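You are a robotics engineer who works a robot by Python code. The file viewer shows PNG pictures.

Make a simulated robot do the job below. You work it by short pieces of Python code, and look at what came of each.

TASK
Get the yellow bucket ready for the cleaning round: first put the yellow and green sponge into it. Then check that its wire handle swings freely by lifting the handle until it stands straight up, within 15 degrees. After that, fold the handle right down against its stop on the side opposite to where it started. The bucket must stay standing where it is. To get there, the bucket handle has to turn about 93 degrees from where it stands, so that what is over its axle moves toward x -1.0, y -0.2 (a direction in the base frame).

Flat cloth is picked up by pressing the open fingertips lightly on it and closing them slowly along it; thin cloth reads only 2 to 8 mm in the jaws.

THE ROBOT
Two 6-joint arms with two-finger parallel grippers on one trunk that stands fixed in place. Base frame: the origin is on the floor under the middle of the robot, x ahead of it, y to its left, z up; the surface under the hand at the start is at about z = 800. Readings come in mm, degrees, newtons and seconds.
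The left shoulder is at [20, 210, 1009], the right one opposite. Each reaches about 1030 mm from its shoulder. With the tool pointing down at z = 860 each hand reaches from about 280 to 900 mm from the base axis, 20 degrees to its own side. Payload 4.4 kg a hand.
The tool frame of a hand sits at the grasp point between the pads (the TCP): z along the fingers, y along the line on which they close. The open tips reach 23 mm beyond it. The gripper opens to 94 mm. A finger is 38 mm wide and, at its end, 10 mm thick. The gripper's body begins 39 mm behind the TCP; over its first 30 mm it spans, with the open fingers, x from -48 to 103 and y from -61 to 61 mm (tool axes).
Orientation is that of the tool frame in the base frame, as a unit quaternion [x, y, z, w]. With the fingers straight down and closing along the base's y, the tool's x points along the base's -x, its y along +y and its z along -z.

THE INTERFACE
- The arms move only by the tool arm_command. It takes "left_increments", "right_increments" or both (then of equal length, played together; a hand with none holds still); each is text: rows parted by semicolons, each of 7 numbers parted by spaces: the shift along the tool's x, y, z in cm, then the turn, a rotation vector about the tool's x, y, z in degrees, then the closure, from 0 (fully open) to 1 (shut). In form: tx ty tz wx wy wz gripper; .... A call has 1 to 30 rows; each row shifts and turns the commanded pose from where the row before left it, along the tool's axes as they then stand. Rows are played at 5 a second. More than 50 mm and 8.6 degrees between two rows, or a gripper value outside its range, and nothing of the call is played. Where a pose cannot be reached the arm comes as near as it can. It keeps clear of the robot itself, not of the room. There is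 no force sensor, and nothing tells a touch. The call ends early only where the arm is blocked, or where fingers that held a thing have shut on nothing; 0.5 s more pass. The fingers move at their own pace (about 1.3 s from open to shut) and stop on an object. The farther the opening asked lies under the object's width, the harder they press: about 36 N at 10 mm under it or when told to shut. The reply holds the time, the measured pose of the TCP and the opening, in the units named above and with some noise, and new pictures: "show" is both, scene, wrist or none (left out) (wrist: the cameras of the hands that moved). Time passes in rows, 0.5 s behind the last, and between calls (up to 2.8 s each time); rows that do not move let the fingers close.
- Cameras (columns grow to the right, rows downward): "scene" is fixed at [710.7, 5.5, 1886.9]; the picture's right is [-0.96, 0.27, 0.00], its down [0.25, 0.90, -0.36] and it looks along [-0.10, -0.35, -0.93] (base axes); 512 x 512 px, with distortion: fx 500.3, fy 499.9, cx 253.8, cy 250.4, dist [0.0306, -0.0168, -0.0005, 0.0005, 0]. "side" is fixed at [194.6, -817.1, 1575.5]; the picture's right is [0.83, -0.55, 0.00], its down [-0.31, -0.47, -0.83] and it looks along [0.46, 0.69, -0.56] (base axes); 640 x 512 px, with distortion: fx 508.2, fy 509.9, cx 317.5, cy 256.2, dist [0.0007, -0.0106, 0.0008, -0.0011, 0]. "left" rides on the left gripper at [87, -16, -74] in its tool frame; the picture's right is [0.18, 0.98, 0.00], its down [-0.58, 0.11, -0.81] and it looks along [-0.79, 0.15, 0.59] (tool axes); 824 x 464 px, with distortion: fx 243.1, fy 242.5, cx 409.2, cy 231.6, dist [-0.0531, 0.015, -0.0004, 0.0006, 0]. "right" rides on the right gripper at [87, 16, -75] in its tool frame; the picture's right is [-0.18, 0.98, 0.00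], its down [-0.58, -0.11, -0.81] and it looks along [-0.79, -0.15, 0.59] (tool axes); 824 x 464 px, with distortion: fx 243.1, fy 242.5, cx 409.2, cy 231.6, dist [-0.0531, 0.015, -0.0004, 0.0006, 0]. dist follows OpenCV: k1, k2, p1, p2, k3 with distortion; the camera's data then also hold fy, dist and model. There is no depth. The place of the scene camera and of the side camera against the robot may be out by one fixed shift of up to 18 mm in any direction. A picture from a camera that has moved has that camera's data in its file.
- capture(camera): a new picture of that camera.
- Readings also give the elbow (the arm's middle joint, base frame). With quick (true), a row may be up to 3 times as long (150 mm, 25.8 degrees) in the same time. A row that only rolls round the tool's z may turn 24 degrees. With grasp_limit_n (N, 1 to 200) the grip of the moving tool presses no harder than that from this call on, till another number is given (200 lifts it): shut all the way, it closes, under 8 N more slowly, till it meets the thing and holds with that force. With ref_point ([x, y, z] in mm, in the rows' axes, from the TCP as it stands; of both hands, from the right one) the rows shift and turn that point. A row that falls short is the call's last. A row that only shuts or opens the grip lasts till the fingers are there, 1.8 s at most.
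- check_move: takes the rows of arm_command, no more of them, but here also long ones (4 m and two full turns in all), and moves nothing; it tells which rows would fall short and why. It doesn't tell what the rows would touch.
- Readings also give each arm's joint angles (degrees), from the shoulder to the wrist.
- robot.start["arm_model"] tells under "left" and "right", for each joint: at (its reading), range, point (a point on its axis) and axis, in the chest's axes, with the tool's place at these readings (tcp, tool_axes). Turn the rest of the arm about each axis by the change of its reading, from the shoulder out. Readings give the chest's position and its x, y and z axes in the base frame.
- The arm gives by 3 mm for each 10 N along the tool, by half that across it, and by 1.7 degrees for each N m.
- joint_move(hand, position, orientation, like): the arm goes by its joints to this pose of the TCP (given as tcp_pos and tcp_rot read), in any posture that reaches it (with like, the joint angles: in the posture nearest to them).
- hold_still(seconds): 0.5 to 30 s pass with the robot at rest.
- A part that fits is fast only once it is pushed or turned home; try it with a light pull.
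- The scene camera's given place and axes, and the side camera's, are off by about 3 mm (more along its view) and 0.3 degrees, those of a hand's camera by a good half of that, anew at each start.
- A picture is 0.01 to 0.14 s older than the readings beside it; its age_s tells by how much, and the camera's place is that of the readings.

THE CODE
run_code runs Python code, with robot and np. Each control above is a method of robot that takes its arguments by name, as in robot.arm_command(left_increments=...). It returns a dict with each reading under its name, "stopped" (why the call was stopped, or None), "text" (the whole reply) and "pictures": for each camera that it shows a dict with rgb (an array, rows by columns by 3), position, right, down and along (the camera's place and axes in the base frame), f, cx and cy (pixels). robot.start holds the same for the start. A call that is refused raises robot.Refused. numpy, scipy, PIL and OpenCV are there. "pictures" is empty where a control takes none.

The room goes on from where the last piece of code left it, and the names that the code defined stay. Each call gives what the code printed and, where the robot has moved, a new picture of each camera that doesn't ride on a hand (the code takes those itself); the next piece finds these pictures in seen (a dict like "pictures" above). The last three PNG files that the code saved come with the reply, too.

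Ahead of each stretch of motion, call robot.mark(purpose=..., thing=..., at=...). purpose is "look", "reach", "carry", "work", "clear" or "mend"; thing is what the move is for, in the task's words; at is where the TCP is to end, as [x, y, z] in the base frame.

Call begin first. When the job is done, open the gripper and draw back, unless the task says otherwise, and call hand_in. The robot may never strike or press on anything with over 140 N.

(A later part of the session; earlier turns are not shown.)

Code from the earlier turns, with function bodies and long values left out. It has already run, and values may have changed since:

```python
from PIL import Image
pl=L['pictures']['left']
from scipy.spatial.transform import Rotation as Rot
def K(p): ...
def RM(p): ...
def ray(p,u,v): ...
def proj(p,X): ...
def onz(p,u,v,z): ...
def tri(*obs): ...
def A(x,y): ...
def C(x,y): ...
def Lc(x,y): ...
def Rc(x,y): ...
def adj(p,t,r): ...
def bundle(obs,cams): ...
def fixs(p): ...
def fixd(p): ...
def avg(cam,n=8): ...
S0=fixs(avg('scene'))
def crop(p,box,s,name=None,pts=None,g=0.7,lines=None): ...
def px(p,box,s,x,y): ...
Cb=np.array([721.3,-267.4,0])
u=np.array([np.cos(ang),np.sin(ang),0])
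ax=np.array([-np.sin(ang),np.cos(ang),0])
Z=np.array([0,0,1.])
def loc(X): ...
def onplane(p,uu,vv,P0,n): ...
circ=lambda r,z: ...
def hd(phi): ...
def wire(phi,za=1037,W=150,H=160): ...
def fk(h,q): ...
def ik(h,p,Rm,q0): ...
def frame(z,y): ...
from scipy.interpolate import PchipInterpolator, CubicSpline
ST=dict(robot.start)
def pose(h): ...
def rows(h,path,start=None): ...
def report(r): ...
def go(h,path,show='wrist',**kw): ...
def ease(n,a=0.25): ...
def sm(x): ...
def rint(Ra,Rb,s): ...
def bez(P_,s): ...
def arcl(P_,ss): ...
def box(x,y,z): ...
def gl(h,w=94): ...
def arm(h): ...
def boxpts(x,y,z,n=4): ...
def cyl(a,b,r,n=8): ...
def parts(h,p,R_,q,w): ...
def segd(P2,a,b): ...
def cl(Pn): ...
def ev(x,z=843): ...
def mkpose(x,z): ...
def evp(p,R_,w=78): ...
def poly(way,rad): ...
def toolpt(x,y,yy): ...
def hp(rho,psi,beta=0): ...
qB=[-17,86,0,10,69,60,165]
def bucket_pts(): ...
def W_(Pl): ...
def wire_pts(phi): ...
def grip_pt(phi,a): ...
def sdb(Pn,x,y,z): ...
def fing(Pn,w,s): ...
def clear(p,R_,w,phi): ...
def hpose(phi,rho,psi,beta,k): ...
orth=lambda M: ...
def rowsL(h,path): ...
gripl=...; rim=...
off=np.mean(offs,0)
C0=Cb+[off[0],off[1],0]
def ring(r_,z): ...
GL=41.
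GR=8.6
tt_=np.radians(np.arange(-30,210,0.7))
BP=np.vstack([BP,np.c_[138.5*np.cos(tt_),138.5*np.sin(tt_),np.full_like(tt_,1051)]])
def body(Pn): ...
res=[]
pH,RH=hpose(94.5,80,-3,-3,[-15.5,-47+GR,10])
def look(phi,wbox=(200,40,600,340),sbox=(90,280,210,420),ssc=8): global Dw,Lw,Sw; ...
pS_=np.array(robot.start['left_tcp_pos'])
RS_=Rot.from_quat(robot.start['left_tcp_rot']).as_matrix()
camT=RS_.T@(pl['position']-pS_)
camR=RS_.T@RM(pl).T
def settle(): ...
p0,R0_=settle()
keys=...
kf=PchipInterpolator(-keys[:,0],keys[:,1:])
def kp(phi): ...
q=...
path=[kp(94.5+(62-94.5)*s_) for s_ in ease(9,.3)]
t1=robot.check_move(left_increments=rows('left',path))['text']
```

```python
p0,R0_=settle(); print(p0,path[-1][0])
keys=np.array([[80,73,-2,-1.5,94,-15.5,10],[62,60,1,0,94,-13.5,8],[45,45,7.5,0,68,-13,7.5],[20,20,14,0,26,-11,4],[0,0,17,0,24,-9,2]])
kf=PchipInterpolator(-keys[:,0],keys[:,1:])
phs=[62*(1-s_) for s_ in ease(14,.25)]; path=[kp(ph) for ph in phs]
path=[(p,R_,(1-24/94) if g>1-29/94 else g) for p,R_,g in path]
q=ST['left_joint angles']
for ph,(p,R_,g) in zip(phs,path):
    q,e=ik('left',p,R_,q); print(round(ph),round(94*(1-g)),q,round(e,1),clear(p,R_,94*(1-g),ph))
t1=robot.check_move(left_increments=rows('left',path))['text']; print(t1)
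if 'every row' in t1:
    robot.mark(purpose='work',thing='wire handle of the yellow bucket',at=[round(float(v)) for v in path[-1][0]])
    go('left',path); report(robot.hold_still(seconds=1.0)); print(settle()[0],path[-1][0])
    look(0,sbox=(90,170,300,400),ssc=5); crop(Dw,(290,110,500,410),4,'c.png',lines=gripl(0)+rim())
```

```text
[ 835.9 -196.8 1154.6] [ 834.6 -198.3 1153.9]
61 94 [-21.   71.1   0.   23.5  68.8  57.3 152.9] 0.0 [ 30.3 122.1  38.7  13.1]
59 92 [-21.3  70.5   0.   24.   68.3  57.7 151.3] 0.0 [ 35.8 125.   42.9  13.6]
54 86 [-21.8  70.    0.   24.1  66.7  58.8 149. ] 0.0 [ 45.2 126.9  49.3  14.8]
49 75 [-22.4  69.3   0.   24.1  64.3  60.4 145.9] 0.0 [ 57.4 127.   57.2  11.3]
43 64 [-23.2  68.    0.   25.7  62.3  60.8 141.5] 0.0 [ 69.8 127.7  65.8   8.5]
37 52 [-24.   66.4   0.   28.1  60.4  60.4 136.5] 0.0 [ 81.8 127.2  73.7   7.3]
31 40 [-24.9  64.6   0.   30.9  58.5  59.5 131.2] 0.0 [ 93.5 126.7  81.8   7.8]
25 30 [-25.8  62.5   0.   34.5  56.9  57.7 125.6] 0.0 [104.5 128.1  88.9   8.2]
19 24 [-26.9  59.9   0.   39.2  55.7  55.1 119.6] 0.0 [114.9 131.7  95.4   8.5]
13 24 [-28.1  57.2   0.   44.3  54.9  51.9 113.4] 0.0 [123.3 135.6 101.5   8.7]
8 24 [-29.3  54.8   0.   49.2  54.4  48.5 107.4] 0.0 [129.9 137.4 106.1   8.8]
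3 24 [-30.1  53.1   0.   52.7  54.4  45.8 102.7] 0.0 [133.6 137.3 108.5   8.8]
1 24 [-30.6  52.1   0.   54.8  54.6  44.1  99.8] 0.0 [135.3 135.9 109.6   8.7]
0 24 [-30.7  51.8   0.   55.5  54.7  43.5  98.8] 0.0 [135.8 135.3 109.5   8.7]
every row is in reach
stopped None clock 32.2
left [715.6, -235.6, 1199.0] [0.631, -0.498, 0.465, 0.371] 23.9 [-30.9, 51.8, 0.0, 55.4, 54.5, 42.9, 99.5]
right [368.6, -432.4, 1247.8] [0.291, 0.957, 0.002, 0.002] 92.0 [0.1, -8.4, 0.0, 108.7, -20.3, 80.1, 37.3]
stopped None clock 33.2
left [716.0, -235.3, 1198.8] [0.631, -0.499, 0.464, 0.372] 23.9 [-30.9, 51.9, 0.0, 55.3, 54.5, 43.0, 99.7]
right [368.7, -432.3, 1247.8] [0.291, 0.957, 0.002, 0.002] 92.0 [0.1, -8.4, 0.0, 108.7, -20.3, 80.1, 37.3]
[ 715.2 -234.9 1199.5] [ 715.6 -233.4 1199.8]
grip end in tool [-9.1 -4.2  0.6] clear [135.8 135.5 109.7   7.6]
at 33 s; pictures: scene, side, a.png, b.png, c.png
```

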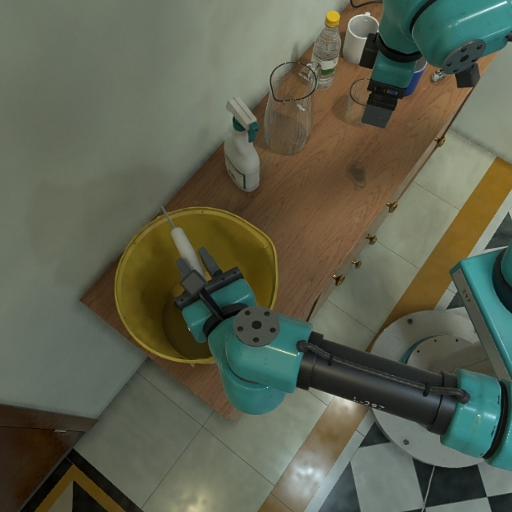

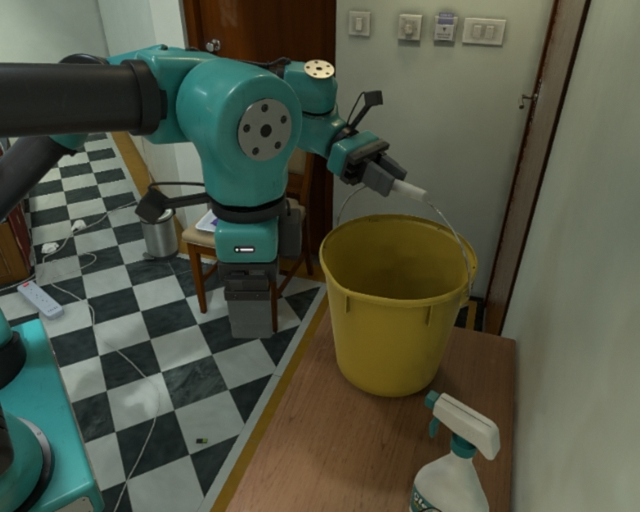

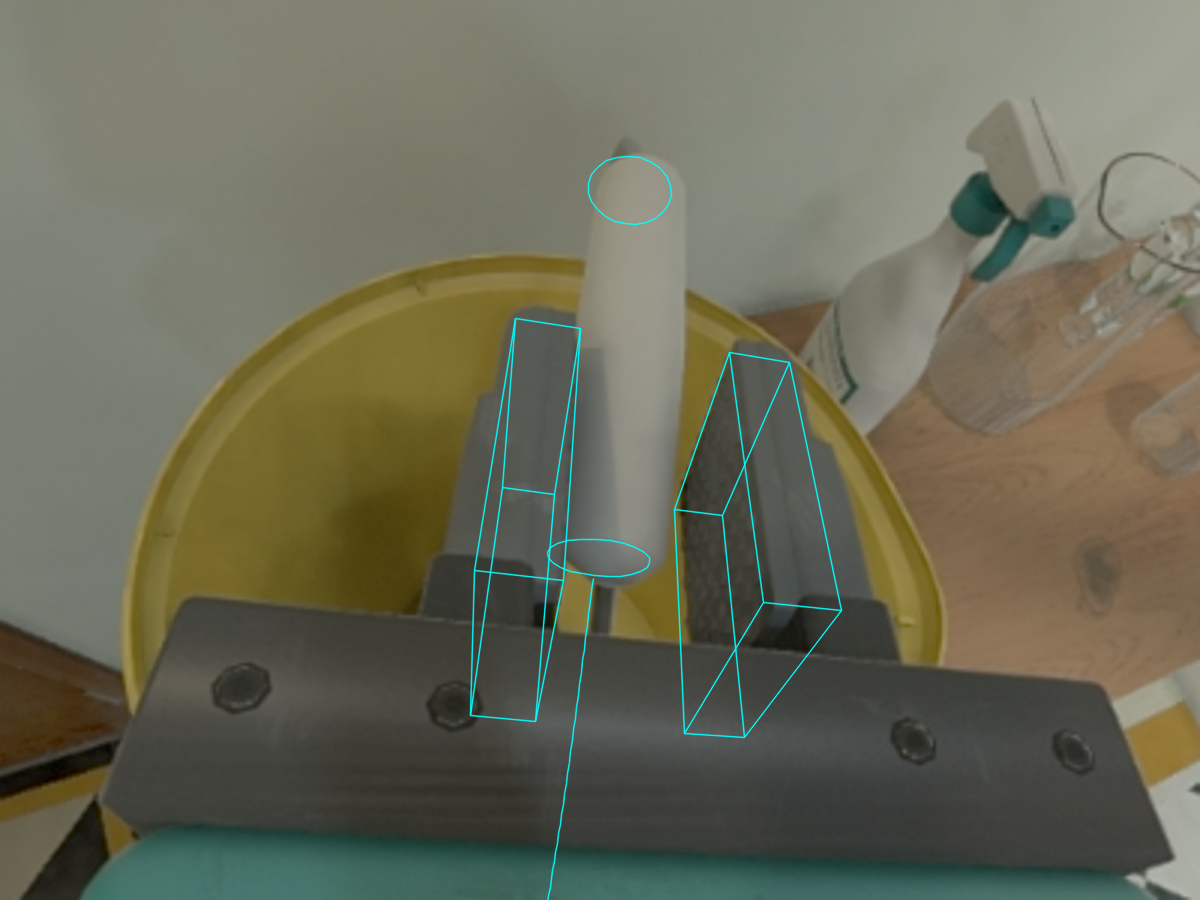

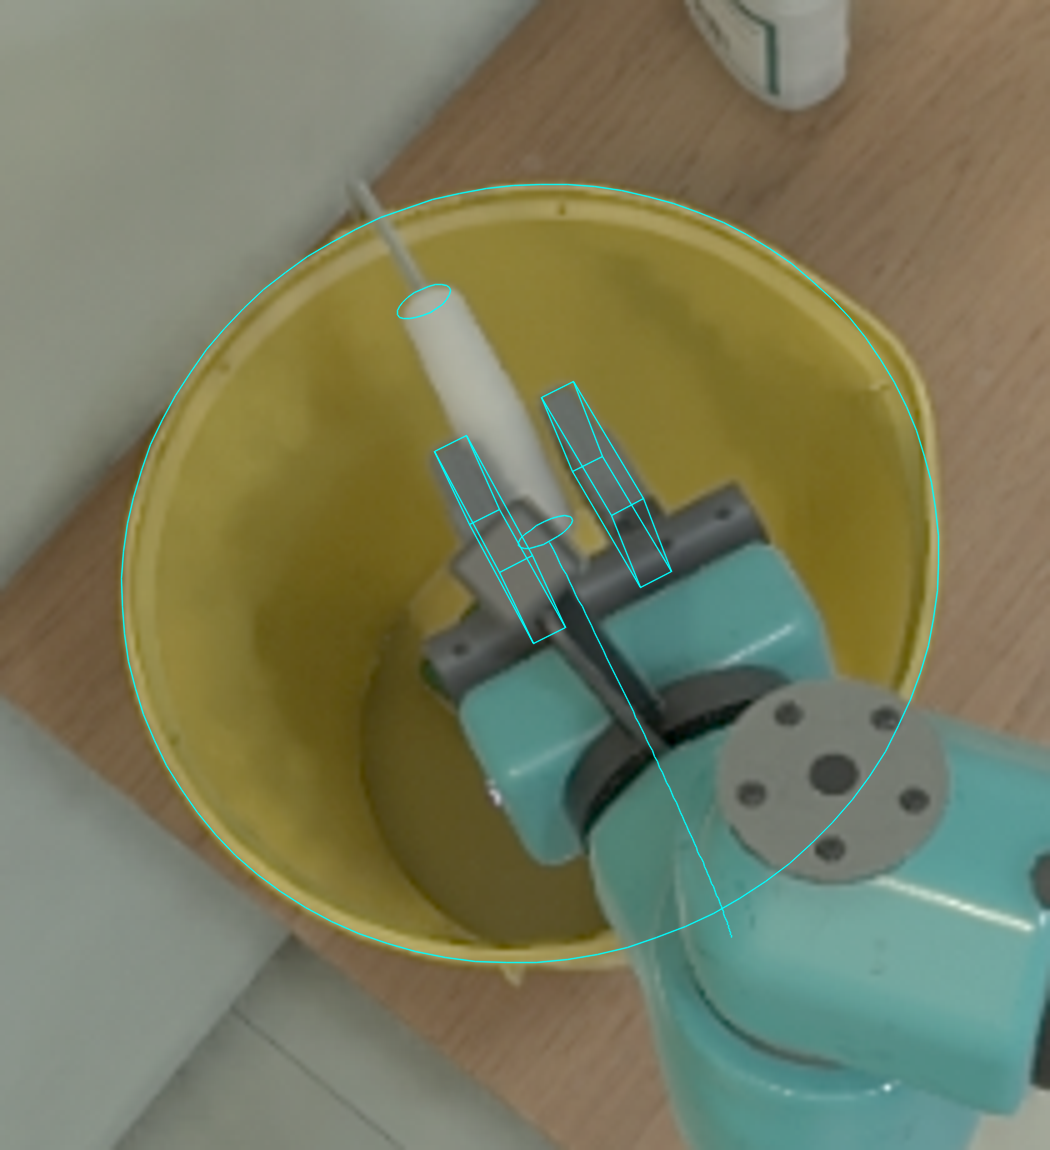

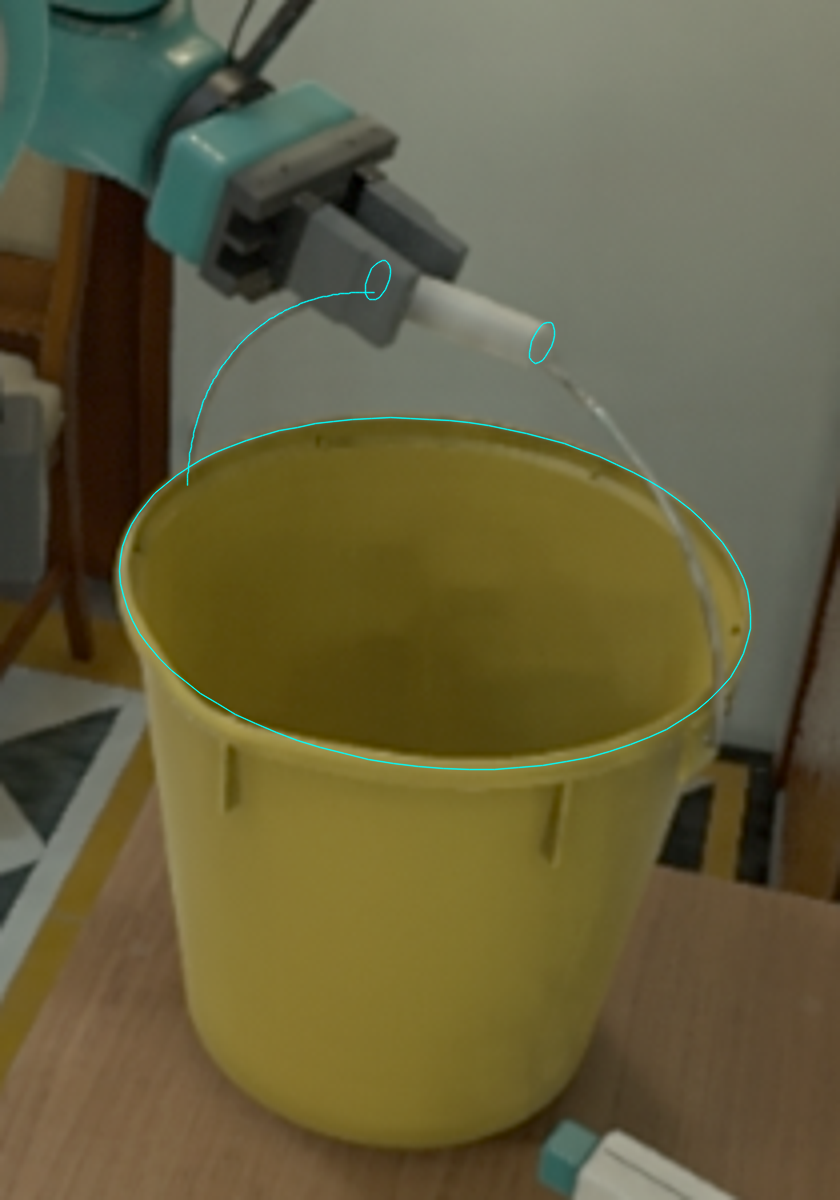

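```python
GR=9.3
keys=np.array([[20,20,14,0,24,-9,2],[0,0,17,0,24,-9,2],[-30,-30,14,0,24,-10,4],[-66,-66,10,0,24,-14,9],[-76,-76,10,0,24,-16,12]])
kf=PchipInterpolator(-keys[:,0],keys[:,1:])
phs=[-.5-65.5*s_ for s_ in ease(15,.25)]; path=[kp(ph) for ph in phs]
q=ST['left_joint angles']
for ph,(p,R_,g) in zip(phs,path):
    q,e=ik('left',p,R_,q); d=parts('left',p,R_,q,24); print(round(ph),q,round(e,1),clear(p,R_,94*(1-g),ph),round(min(cl(d[k]) for k in('wrist','fore','cable','neck'))))
t1=robot.check_move(left_increments=rows('left',path))['text']; print(t1)
if 'every row' in t1:
    robot.mark(purpose='work',thing='wire handle of the yellow bucket',at=[round(float(v)) for v in path[-1][0]])
    go('left',path); print(settle()[0],path[-1][0])
    look(-66,sbox=(210,200,350,350),ssc=7); crop(Dw,(280,200,400,340),8,'c.png',lines=gripl(-66)+rim())
```

```text
-1 [-30.9  51.4   0.   56.4  55.   42.7  97.2] 0.0 [136.5 134.4 108.9   8.7] 91
-4 [-31.3  50.5   0.   58.3  55.9  41.2  94. ] 0.0 [136.9 132.3 107.6   8.7] 91
-7 [-31.8  49.2   0.   61.3  57.8  38.7  88.1] 0.0 [136.3 128.1 104.7   8.6] 89
-13 [-32.3  47.6   0.   65.3  61.6  35.6  79. ] 0.0 [133.7 120.9  99.5   8.4] 88
-19 [-32.7  46.2   0.   69.3  67.   32.8  67.9] 0.0 [128.9 111.5  92.6   8.2] 87
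-25 [-32.8  45.1   0.   73.   73.6  30.9  55.5] 0.0 [122.4 101.2  84.8   7.9] 90
-30 [-32.8  44.3   0.   76.5  80.9  29.7  42.1] 0.0 [114.6  90.3  76.2   7.8] 98
-36 [-32.5  43.8   0.   79.9  89.   29.5  27.9] 0.0 [105.6  78.9  65.4   7.7] 95
-42 [-32.   43.6   0.   83.1  97.1  30.4  13.4] 0.0 [95.5 67.1 55.   7.7] 88
-48 [-31.5  43.7   0.   86.3 104.4  32.1  -0.5] 0.0 [84.6 54.4 46.   7.8] 81
-54 [-31.   44.1   0.   89.3 110.6  34.4 -13.4] 0.0 [73.4 41.6 37.9  8.1] 76
-59 [-30.5  44.6   0.   91.8 115.4  36.7 -24.4] 0.0 [62.7 30.  29.9  8.7] 72
-63 [-30.2  45.1   0.   93.5 118.4  38.4 -31.9] 0.0 [54.3 22.1 25.1  9.4] 70
-65 [-30.   45.5   0.   94.5 120.1  39.4 -36.3] 0.0 [49.2 16.9 23.1  9.9] 69
-66 [-30.   45.6   0.   94.8 120.7  39.7 -37.7] 0.0 [47.4 15.1 22.4 10.1] 69
every row is in reach
stopped None clock 36.6
left [573.8, -256.6, 1106.7] [0.28, -0.674, 0.683, 0.01] 23.9 [-29.8, 45.7, 0.0, 94.7, 120.8, 40.0, -38.3]
right [368.7, -432.3, 1247.8] [0.291, 0.957, 0.002, 0.002] 92.0 [0.1, -8.4, 0.0, 108.7, -20.3, 80.1, 37.3]
[ 574.9 -257.1 1106.7] [ 573.5 -257.6 1108.6]
grip end in tool [-11.9  -3.7   8.9] clear [45.8 13.6 20.4  8.6]
at 37 s; pictures: scene, side, a.png, b.png, c.png
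```

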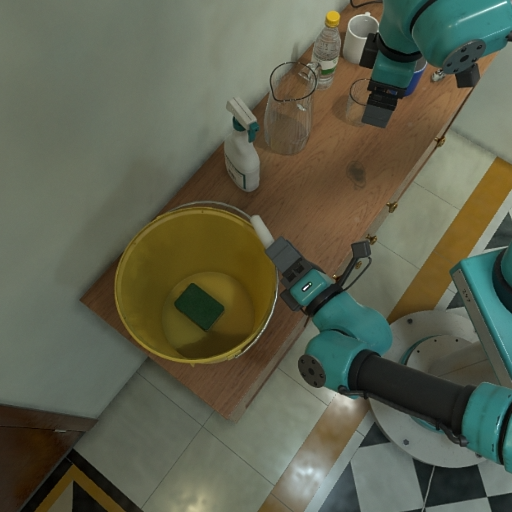

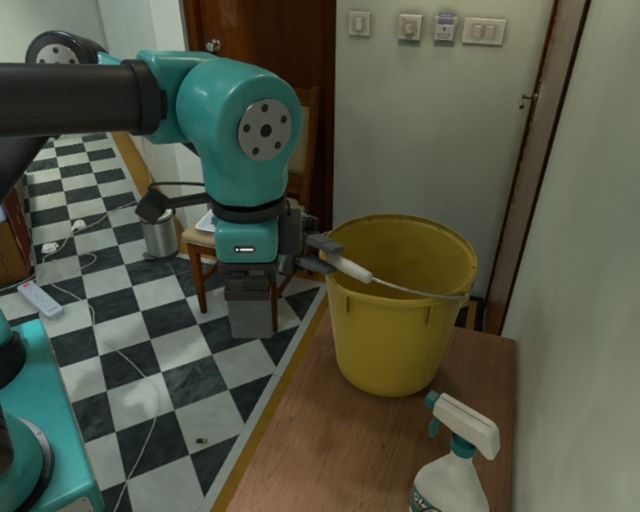

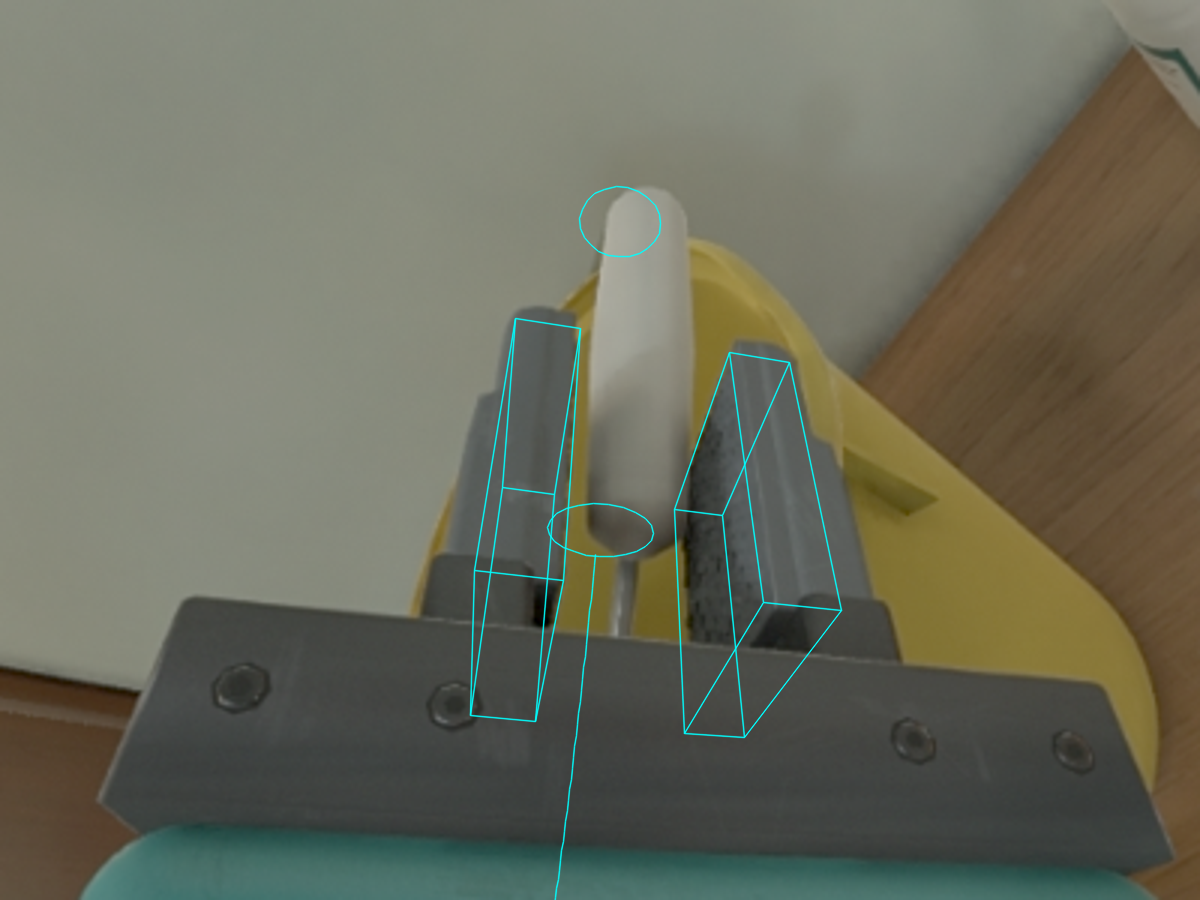

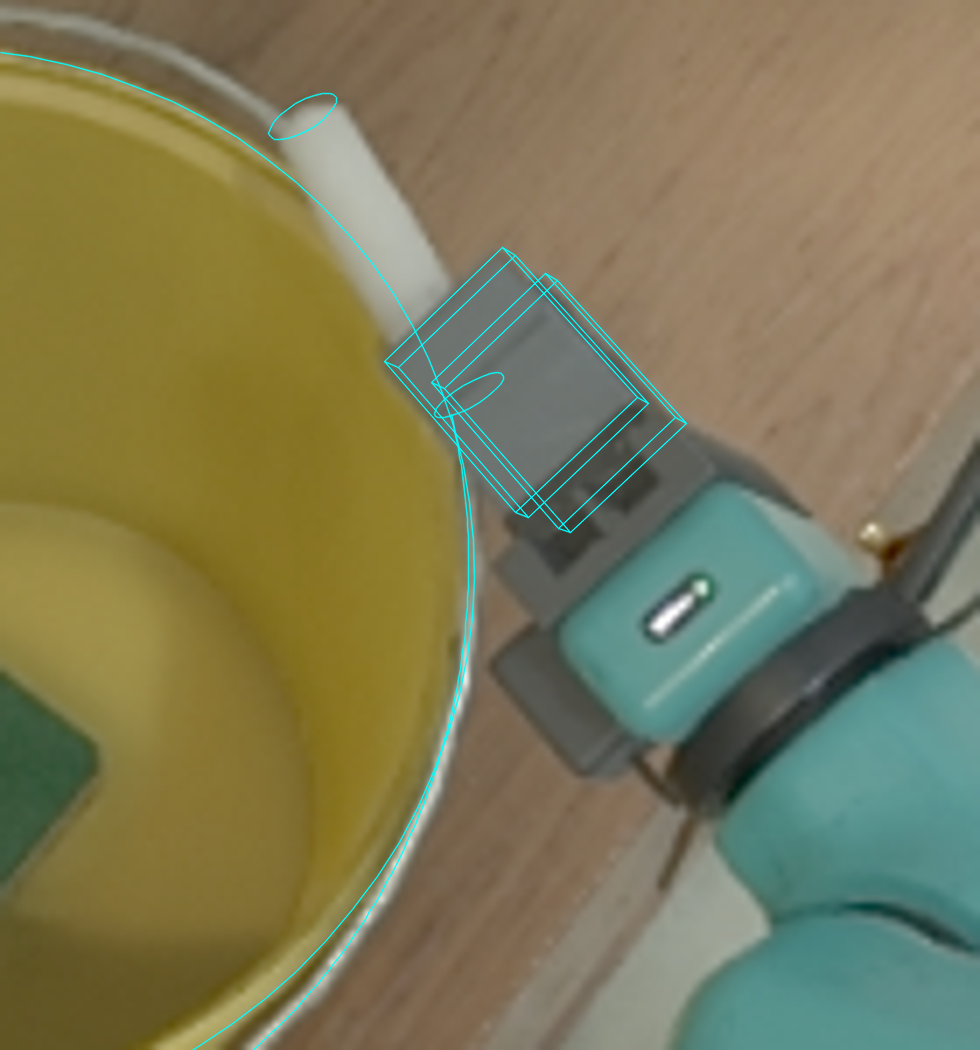

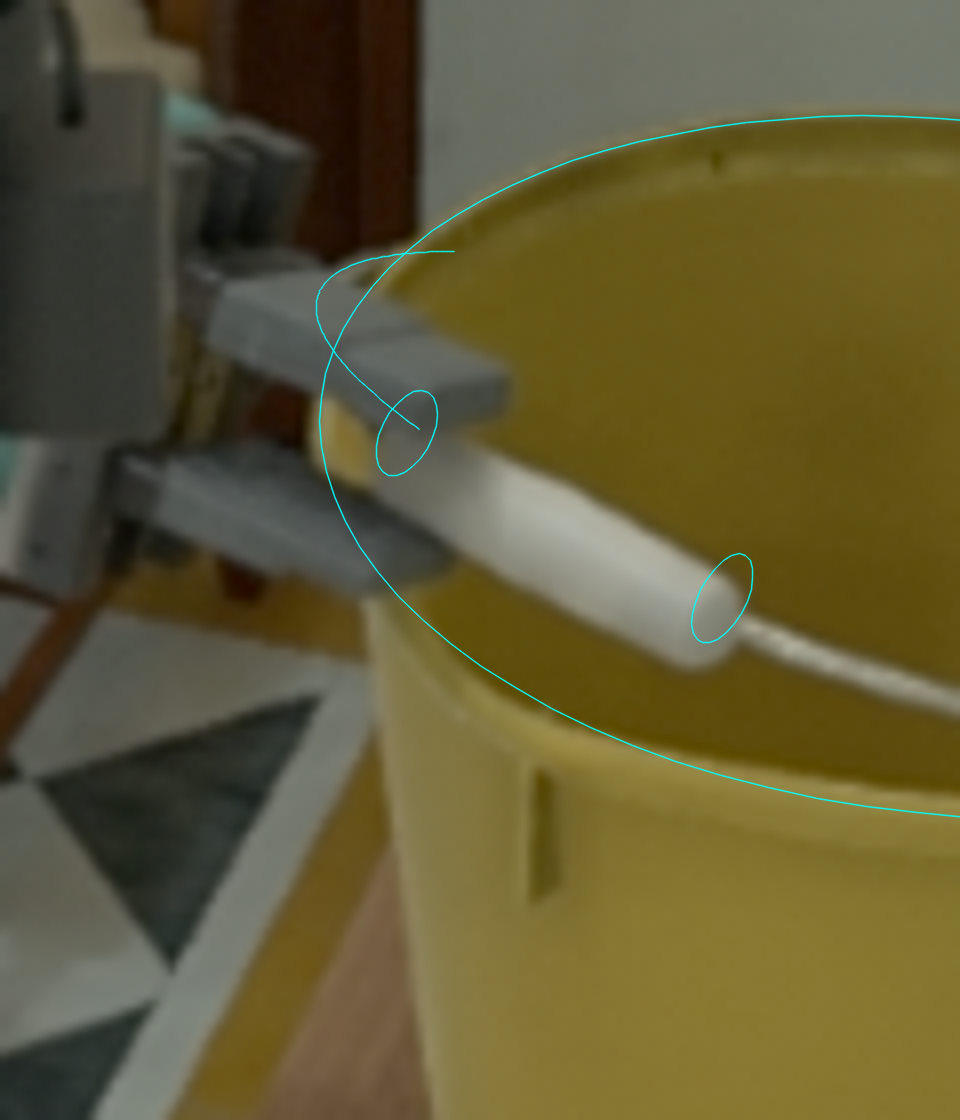

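```python
p0,R0_=pose('left'); print(R0_.T@(grip_pt(-68.7,GL)-p0))
GR=8.8
keys=np.array([[-68.7,-66,10,0,24,-12.1,9],[-71,-76,8.5,0,24,-15.8,12],[-73.5,-84,7,0,24,-21,13.5],[-78,-88,7,0,24,-20,13.5],[-85,-90,7,0,24,-18,13.5],[-95,-90,7,0,24,-18,13.5]])
for phi,rho,psi,beta,w,xk,zk in keys:
    p,R_=hpose(phi,rho,psi,beta,[xk,w/2-GR,zk]); print(phi,clear(p,R_,w,phi),loc(p+R_@[-19,w/2,23]-(C0-Cb)))
print()
for phi in (-72,-74,-76,-78,-80,-83,-86):
    out=[]
    for rho in (-60,-70,-80,-90,-100):
        for xk in np.arange(-10,-26,-.25):
            p,R_=hpose(phi,rho,5,0,[xk,12-GR,14])
            if clear(p,R_,24,phi)[1]>3: break
        out.append(xk)
    print(phi,np.array(out))
```

```text
[-12.    3.1   8.8]
-68.7 [45.9 13.6 20.6  8.8] [-130.    28.4 1086.7]
-71.0 [42.7  9.3 21.2 11.8] [-134.3   30.6 1083.3]
-73.5 [37.8  5.5 22.1 14.5] [-140.5   31.3 1078.4]
-78.0 [27.   2.4 20.9 13.9] [-141.7   31.4 1067.2]
-85.0 [10.3  5.9 20.9 12.8] [-142.    31.7 1049.7]
-95.0 [ 2.6 18.2 20.9 12.8] [-142.    31.7 1024.5]

-72 [-10. -10. -10. -10. -10.]
-74 [-10.5 -13.5 -16.5 -19.5 -23.8]
-76 [-12.5 -15.5 -18.5 -22.  -25.2]
-78 [-14.  -16.  -18.2 -20.8 -24. ]
-80 [-13.5 -16.2 -18.  -19.8 -22. ]
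-83 [-10.  -13.8 -16.  -17.5 -19.2]
-86 [-10. -10. -10. -10. -14.]
at 37 s; pictures: none, as the robot has not moved
```

```python
seq=[(-70,-66,9.7,31,-12.3,9.5),(-72,-66.5,9,40,-13.2,10.7),(-73.7,-67,8,40,-14.7,12.3),(-75.7,-67.5,7,40,-16,13.5),(-78,-68,6.5,40,-16.7,14),(-80.5,-68,6.5,40,-16.7,14),(-83,-68,6.5,40,-16.5,14),(-85,-68,6.5,40,-16,14),(-86,-68,6.5,40,-15.5,14)]
path=[]
for phi,rho,psi,w,xk,zk in seq:
    p,R_=hpose(phi,rho,psi,0,[xk,w/2-GR,zk]); path.append((p,R_,1-w/94)); print(phi,p,clear(p,R_,w,phi),loc(p+R_@[-19,w/2,23]-(C0-Cb)))
t1=robot.check_move(left_increments=rows('left',path))['text']; print(t1)
if 'every row' in t1 and min(clear(p,R_,94*(1-g),s_[0]).min() for (p,R_,g),s_ in zip(path,seq))>3:
    robot.mark(purpose='work',thing='wire handle of the yellow bucket',at=[round(float(v)) for v in path[-1][0]])
    go('left',path); print(settle()[0],path[-1][0])
    look(-86,sbox=(90,190,350,390),ssc=4); crop(Dw,(280,200,400,340),8,'c.png',lines=gripl(-86)+rim())
```

```text
-70 [ 574.8 -256.4 1107.1] [49.4 10.5 20.7  9. ] [-131.4   28.8 1083.8]
-72 [ 573.7 -255.4 1106.8] [53.4  6.  20.9  9.7] [-134.1   29.8 1079.5]
-73.7 [ 570.6 -254.4 1103.2] [49.8  4.  20.5 10.7] [-137.    31.  1076.2]
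-75.7 [ 567.7 -253.7 1098.7] [45.3  4.  20.4 11.2] [-139.8   31.9 1071.9]
-78 [ 565.6 -253.6 1093.2] [39.9  3.9 19.9 11.4] [-141.8   32.3 1066.6]
-80.5 [ 564.4 -253.9 1087. ] [33.6  4.1 19.  11.2] [-142.9   32.3 1060.4]
-83 [ 563.7 -254.  1080.7] [27.3  5.3 17.7 10.8] [-143.7   32.3 1054.1]
-85 [ 563.6 -254.  1075.5] [22.1  7.7 16.3 10.2] [-143.7   32.4 1048.9]
-86 [ 563.9 -253.8 1072.8] [19.4  9.6 15.3  9.7] [-143.5   32.5 1046.2]
every row is in reach
stopped None clock 38.7
left [563.7, -253.8, 1072.3] [0.25, -0.68, 0.689, 0.02] 40.3 [-28.4, 48.2, 0.0, 96.7, 119.8, 45.4, -42.2]
right [368.7, -432.3, 1247.8] [0.291, 0.957, 0.002, 0.002] 92.0 [0.1, -8.4, 0.0, 108.7, -20.3, 80.1, 37.3]
[ 562.1 -253.3 1073.4] [ 563.9 -253.8 1072.8]
grip end in tool [-17.1  11.   15.2] clear [19.8 10.7 17.3 11.7]
at 39 s; pictures: scene, side, a.png, b.png, c.png
```

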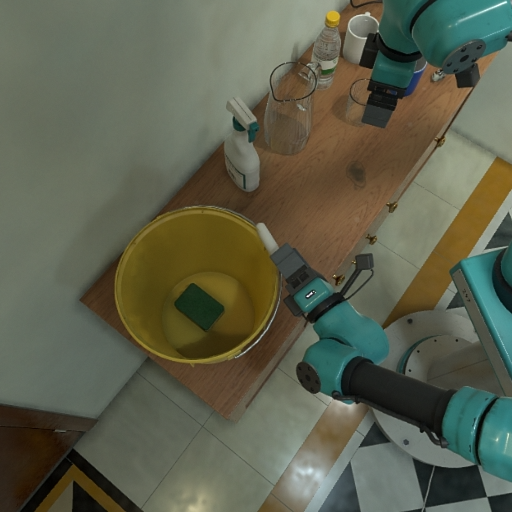

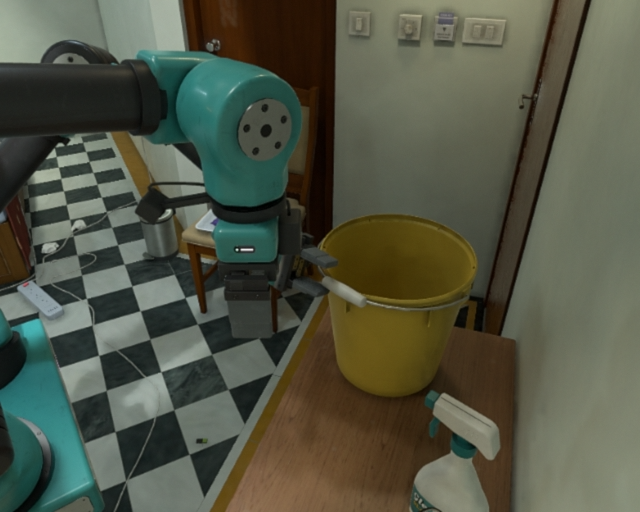

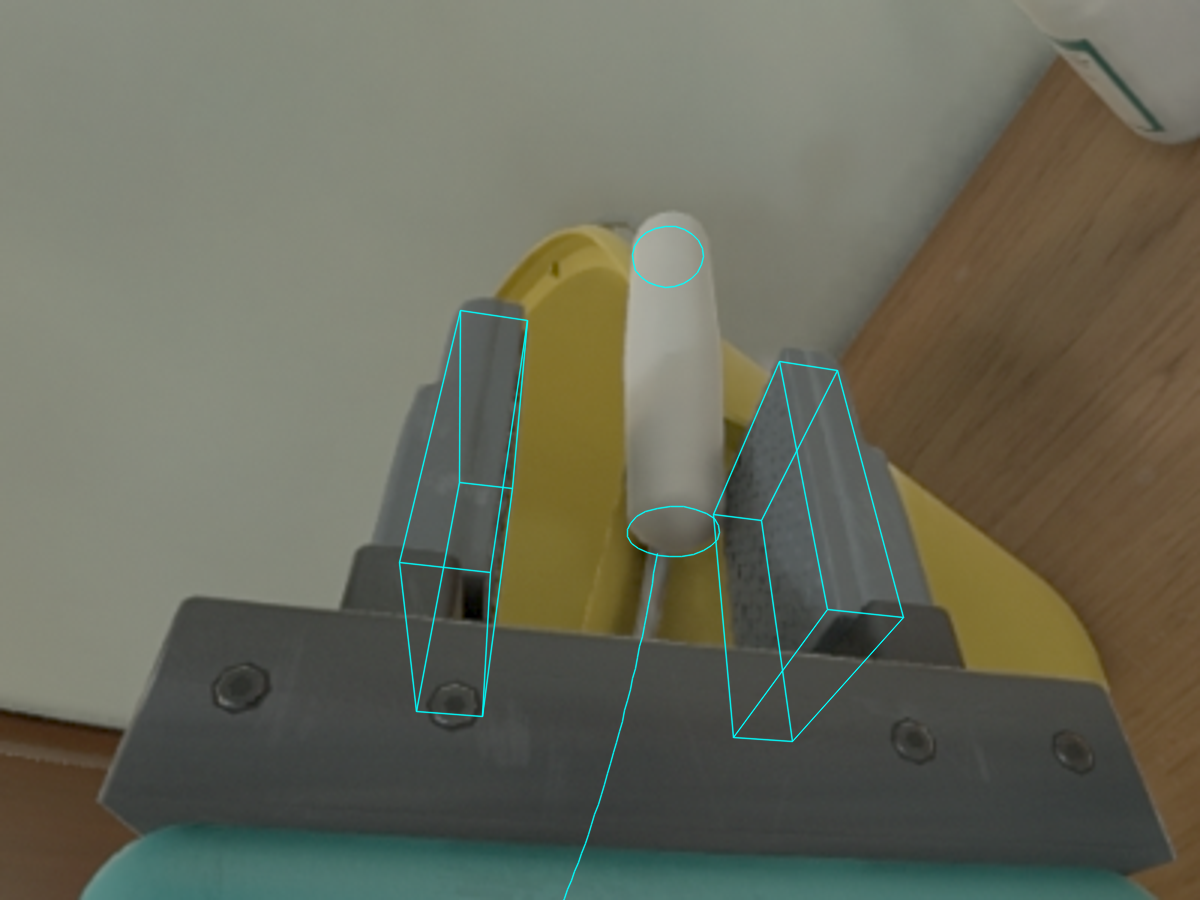

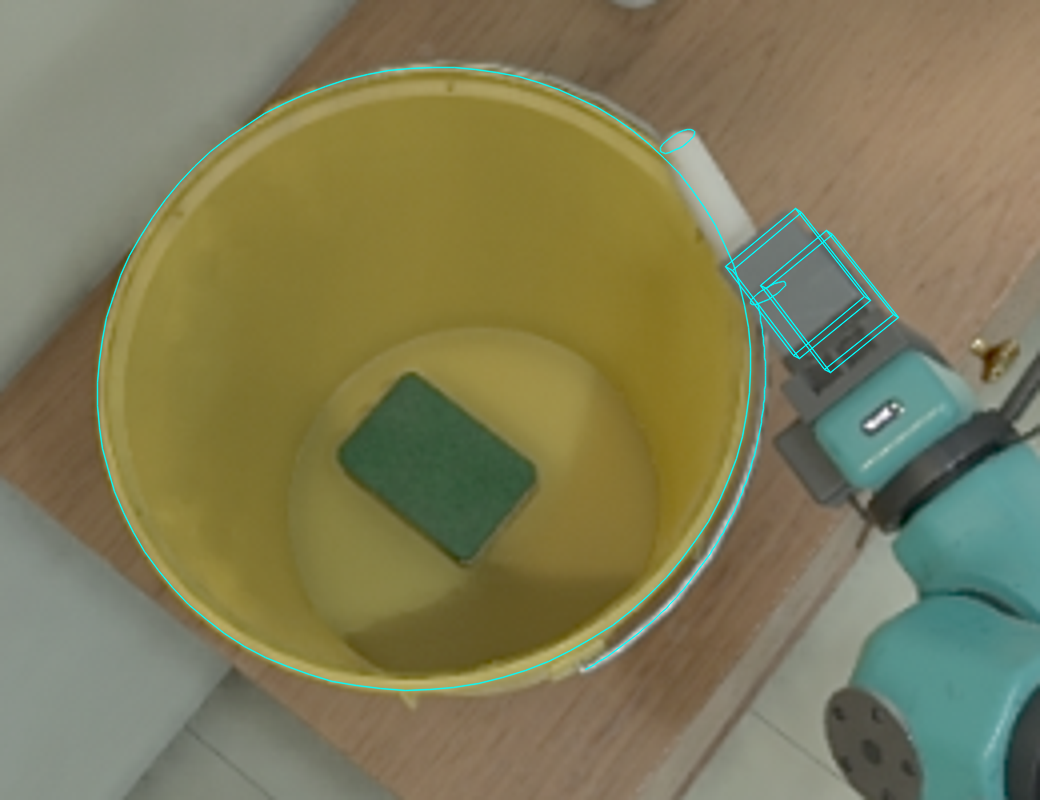

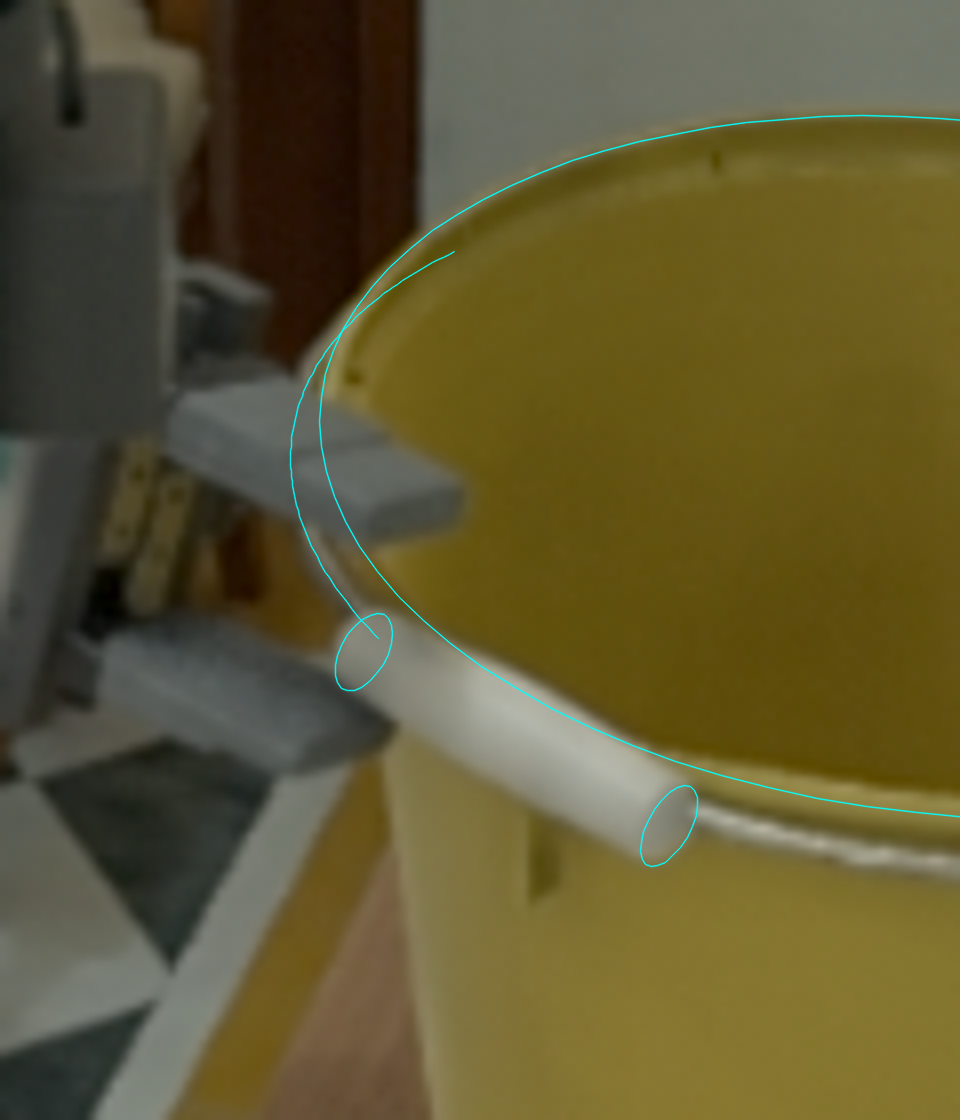

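```python
seq=[(-87.5,-68.5,7,46,-16.5,14.5),(-89.5,-70,7.5,54,-15.5,14),(-91.5,-72,8,62,-15,13.5),(-93.5,-74,8.5,70,-14.5,13),(-95.5,-75.5,9,78,-14.5,13),(-97.5,-76,9,86,-14.5,13)]
path=[];cc=[]
for phi,rho,psi,w,xk,zk in seq:
    p,R_=hpose(phi,rho,psi,0,[xk,w/2-GR,zk]); path.append((p,R_,1-w/94)); c=np.minimum(clear(p,R_,w,max(phi,-93)),clear(p,R_,max(40,w-20),max(phi,-93))); cc.append(c.min()); print(phi,p,c)
t1=robot.check_move(left_increments=rows('left',path))['text']; print(t1)
if 'every row' in t1 and min(cc)>4:
    robot.mark(purpose='work',thing='wire handle of the yellow bucket',at=[round(float(v)) for v in path[-1][0]])
    go('left',path); print(settle()[0],path[-1][0])
    look(-93,sbox=(90,190,350,390),ssc=4); crop(Dw,(280,200,400,340),8,'c.png',lines=gripl(-93)+rim())
```

```text
-87.5 [ 563.5 -253.7 1072.1] [18.9  9.9 16.2 11.2]
-89.5 [ 565.2 -253.9 1070.2] [17.7  9.  15.  10.6]
-91.5 [ 566.2 -254.2 1068.4] [17.9  9.9 14.3 10.4]
-93.5 [ 567.2 -254.6 1066.8] [21.  13.3 13.8 10. ]
-95.5 [ 567.7 -254.6 1065.4] [24.2 13.8 13.8  9.5]
-97.5 [ 569.  -254.3 1064.2] [27.2 13.3 12.8  8.3]
every row is in reach
stopped None clock 40.1
left [570.1, -255.2, 1064.0] [0.215, -0.687, 0.693, -0.044] 86.0 [-27.9, 49.3, 0.0, 97.1, 124.3, 46.0, -54.5]
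right [368.7, -432.3, 1247.8] [0.291, 0.957, 0.002, 0.002] 92.0 [0.1, -8.4, 0.0, 108.7, -20.3, 80.1, 37.3]
[ 570.5 -255.  1063.6] [ 569.  -254.3 1064.2]
grip end in tool [-9.5 23.3 11.2] clear [36.6 15.1 10.8  6.4]
at 40 s; pictures: scene, side, a.png, b.png, c.png
```

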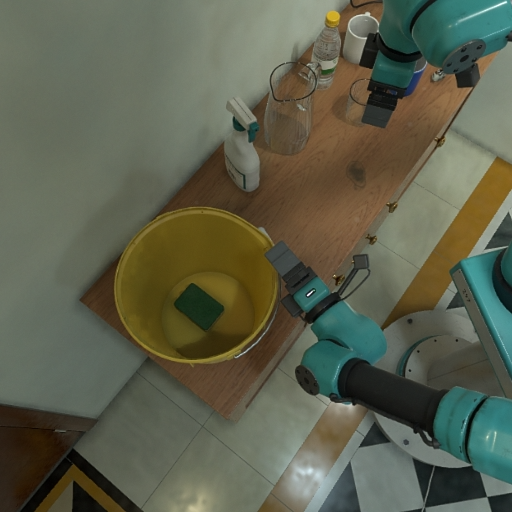

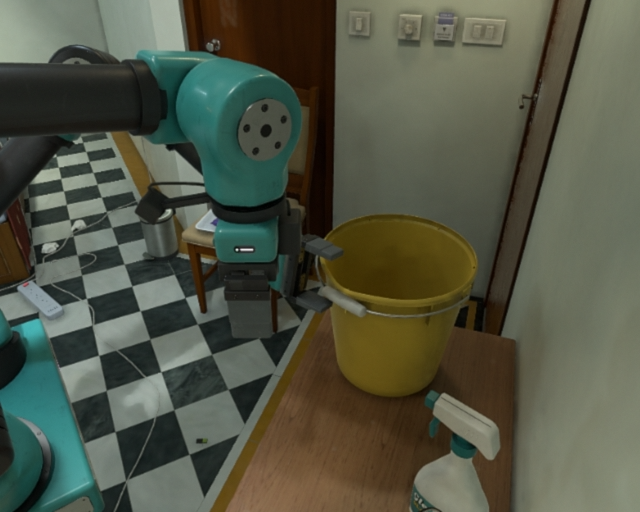

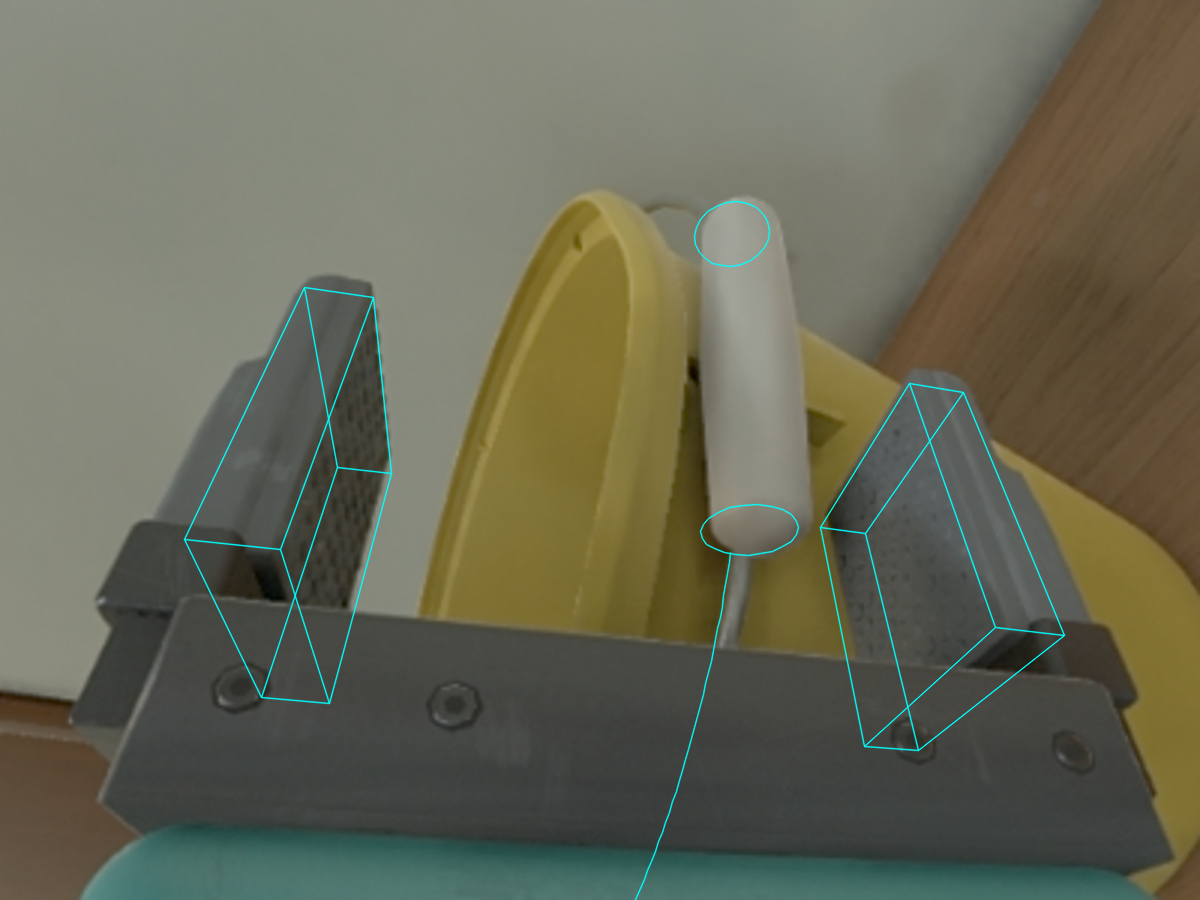

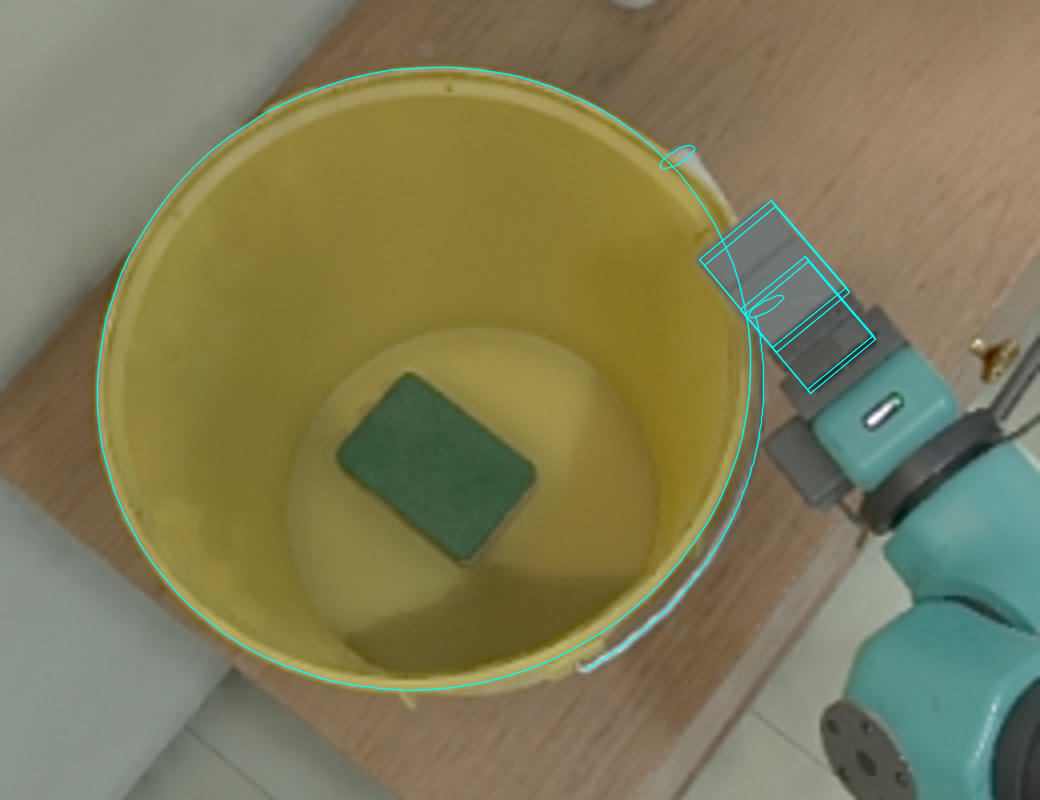

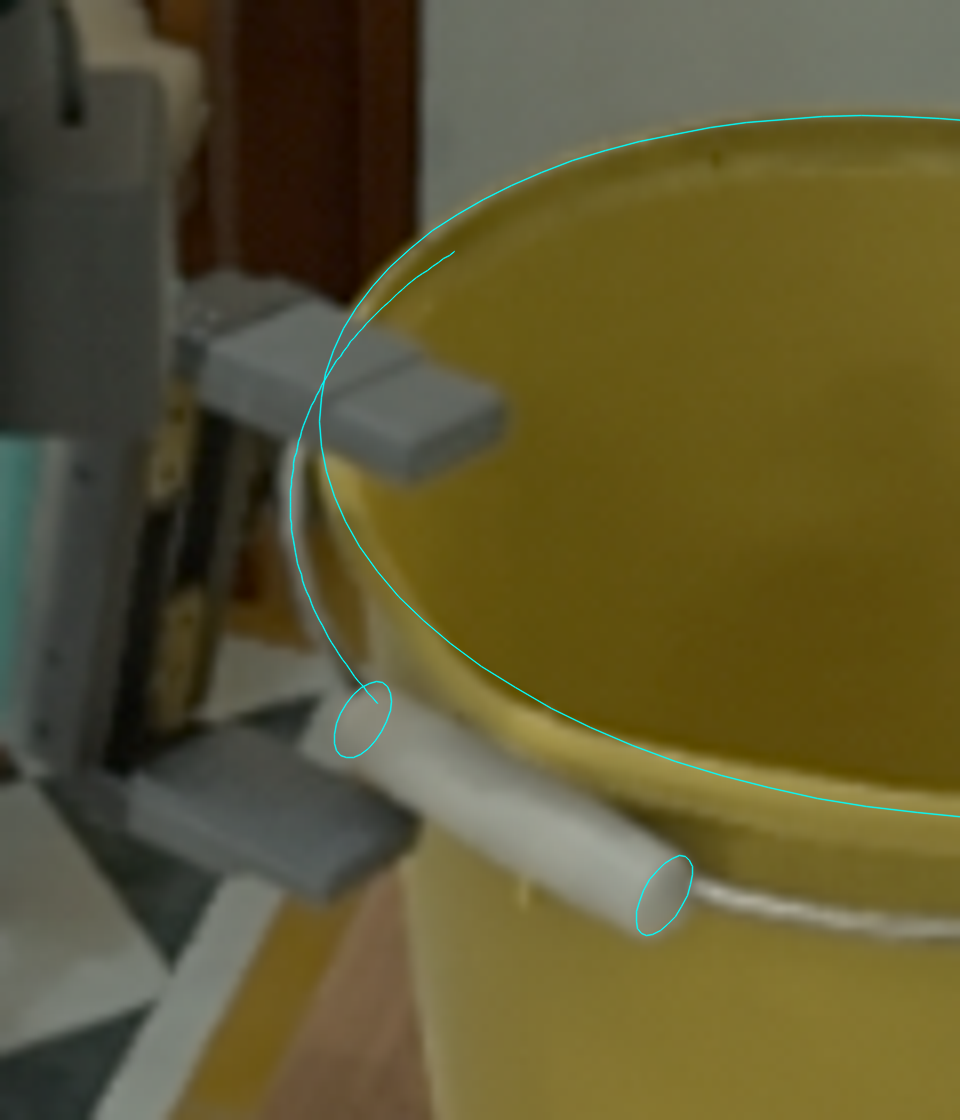

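```python
p0,R0_=pose('left'); pE=p0+120*ax-75*u+50*Z
pp=arcl([p0,p0+60*ax-40*u,pE],ease(8,.35)); path=[(p,R0_,0.) for p in pp]
cc=[clear(p,R0_,94,-93.5).min() for p in pp]; print(np.array(cc))
t1=robot.check_move(left_increments=rows('left',path))['text']; print(t1)
if 'every row' in t1 and min(cc)>5:
    robot.mark(purpose='clear',thing='wire handle of the yellow bucket',at=[round(float(v)) for v in pE])
    go('left',path); settle()
    look(-93,sbox=(90,190,350,390),ssc=4)
    crop(Dw,(290,195,500,410),5,'b.png',lines=gripl(-93)+rim())
    df=np.abs(Sw['rgb'].astype(float)-S0['rgb']).clip(0,85)*3
    Image.fromarray(df.astype(np.uint8)).resize((1024,1024),Image.BICUBIC).save('c.png')
```

```text
[ 11.5  26.7  49.5  68.6  88.6 107.9 119.9 123.8]
every row is in reach
stopped None clock 42.1
left [471.7, -154.0, 1111.7] [0.216, -0.687, 0.693, -0.044] 94.1 [-24.9, 32.7, 0.0, 119.4, 125.0, 50.5, -59.5]
right [368.7, -432.3, 1247.8] [0.291, 0.957, 0.002, 0.002] 92.0 [0.1, -8.4, 0.0, 108.7, -20.3, 80.1, 37.3]
grip end in tool [-75.5  52.6 143.7] clear [140.1 125.1 157.3 153.7]
at 42 s; pictures: scene, side, a.png, b.png, c.png
```

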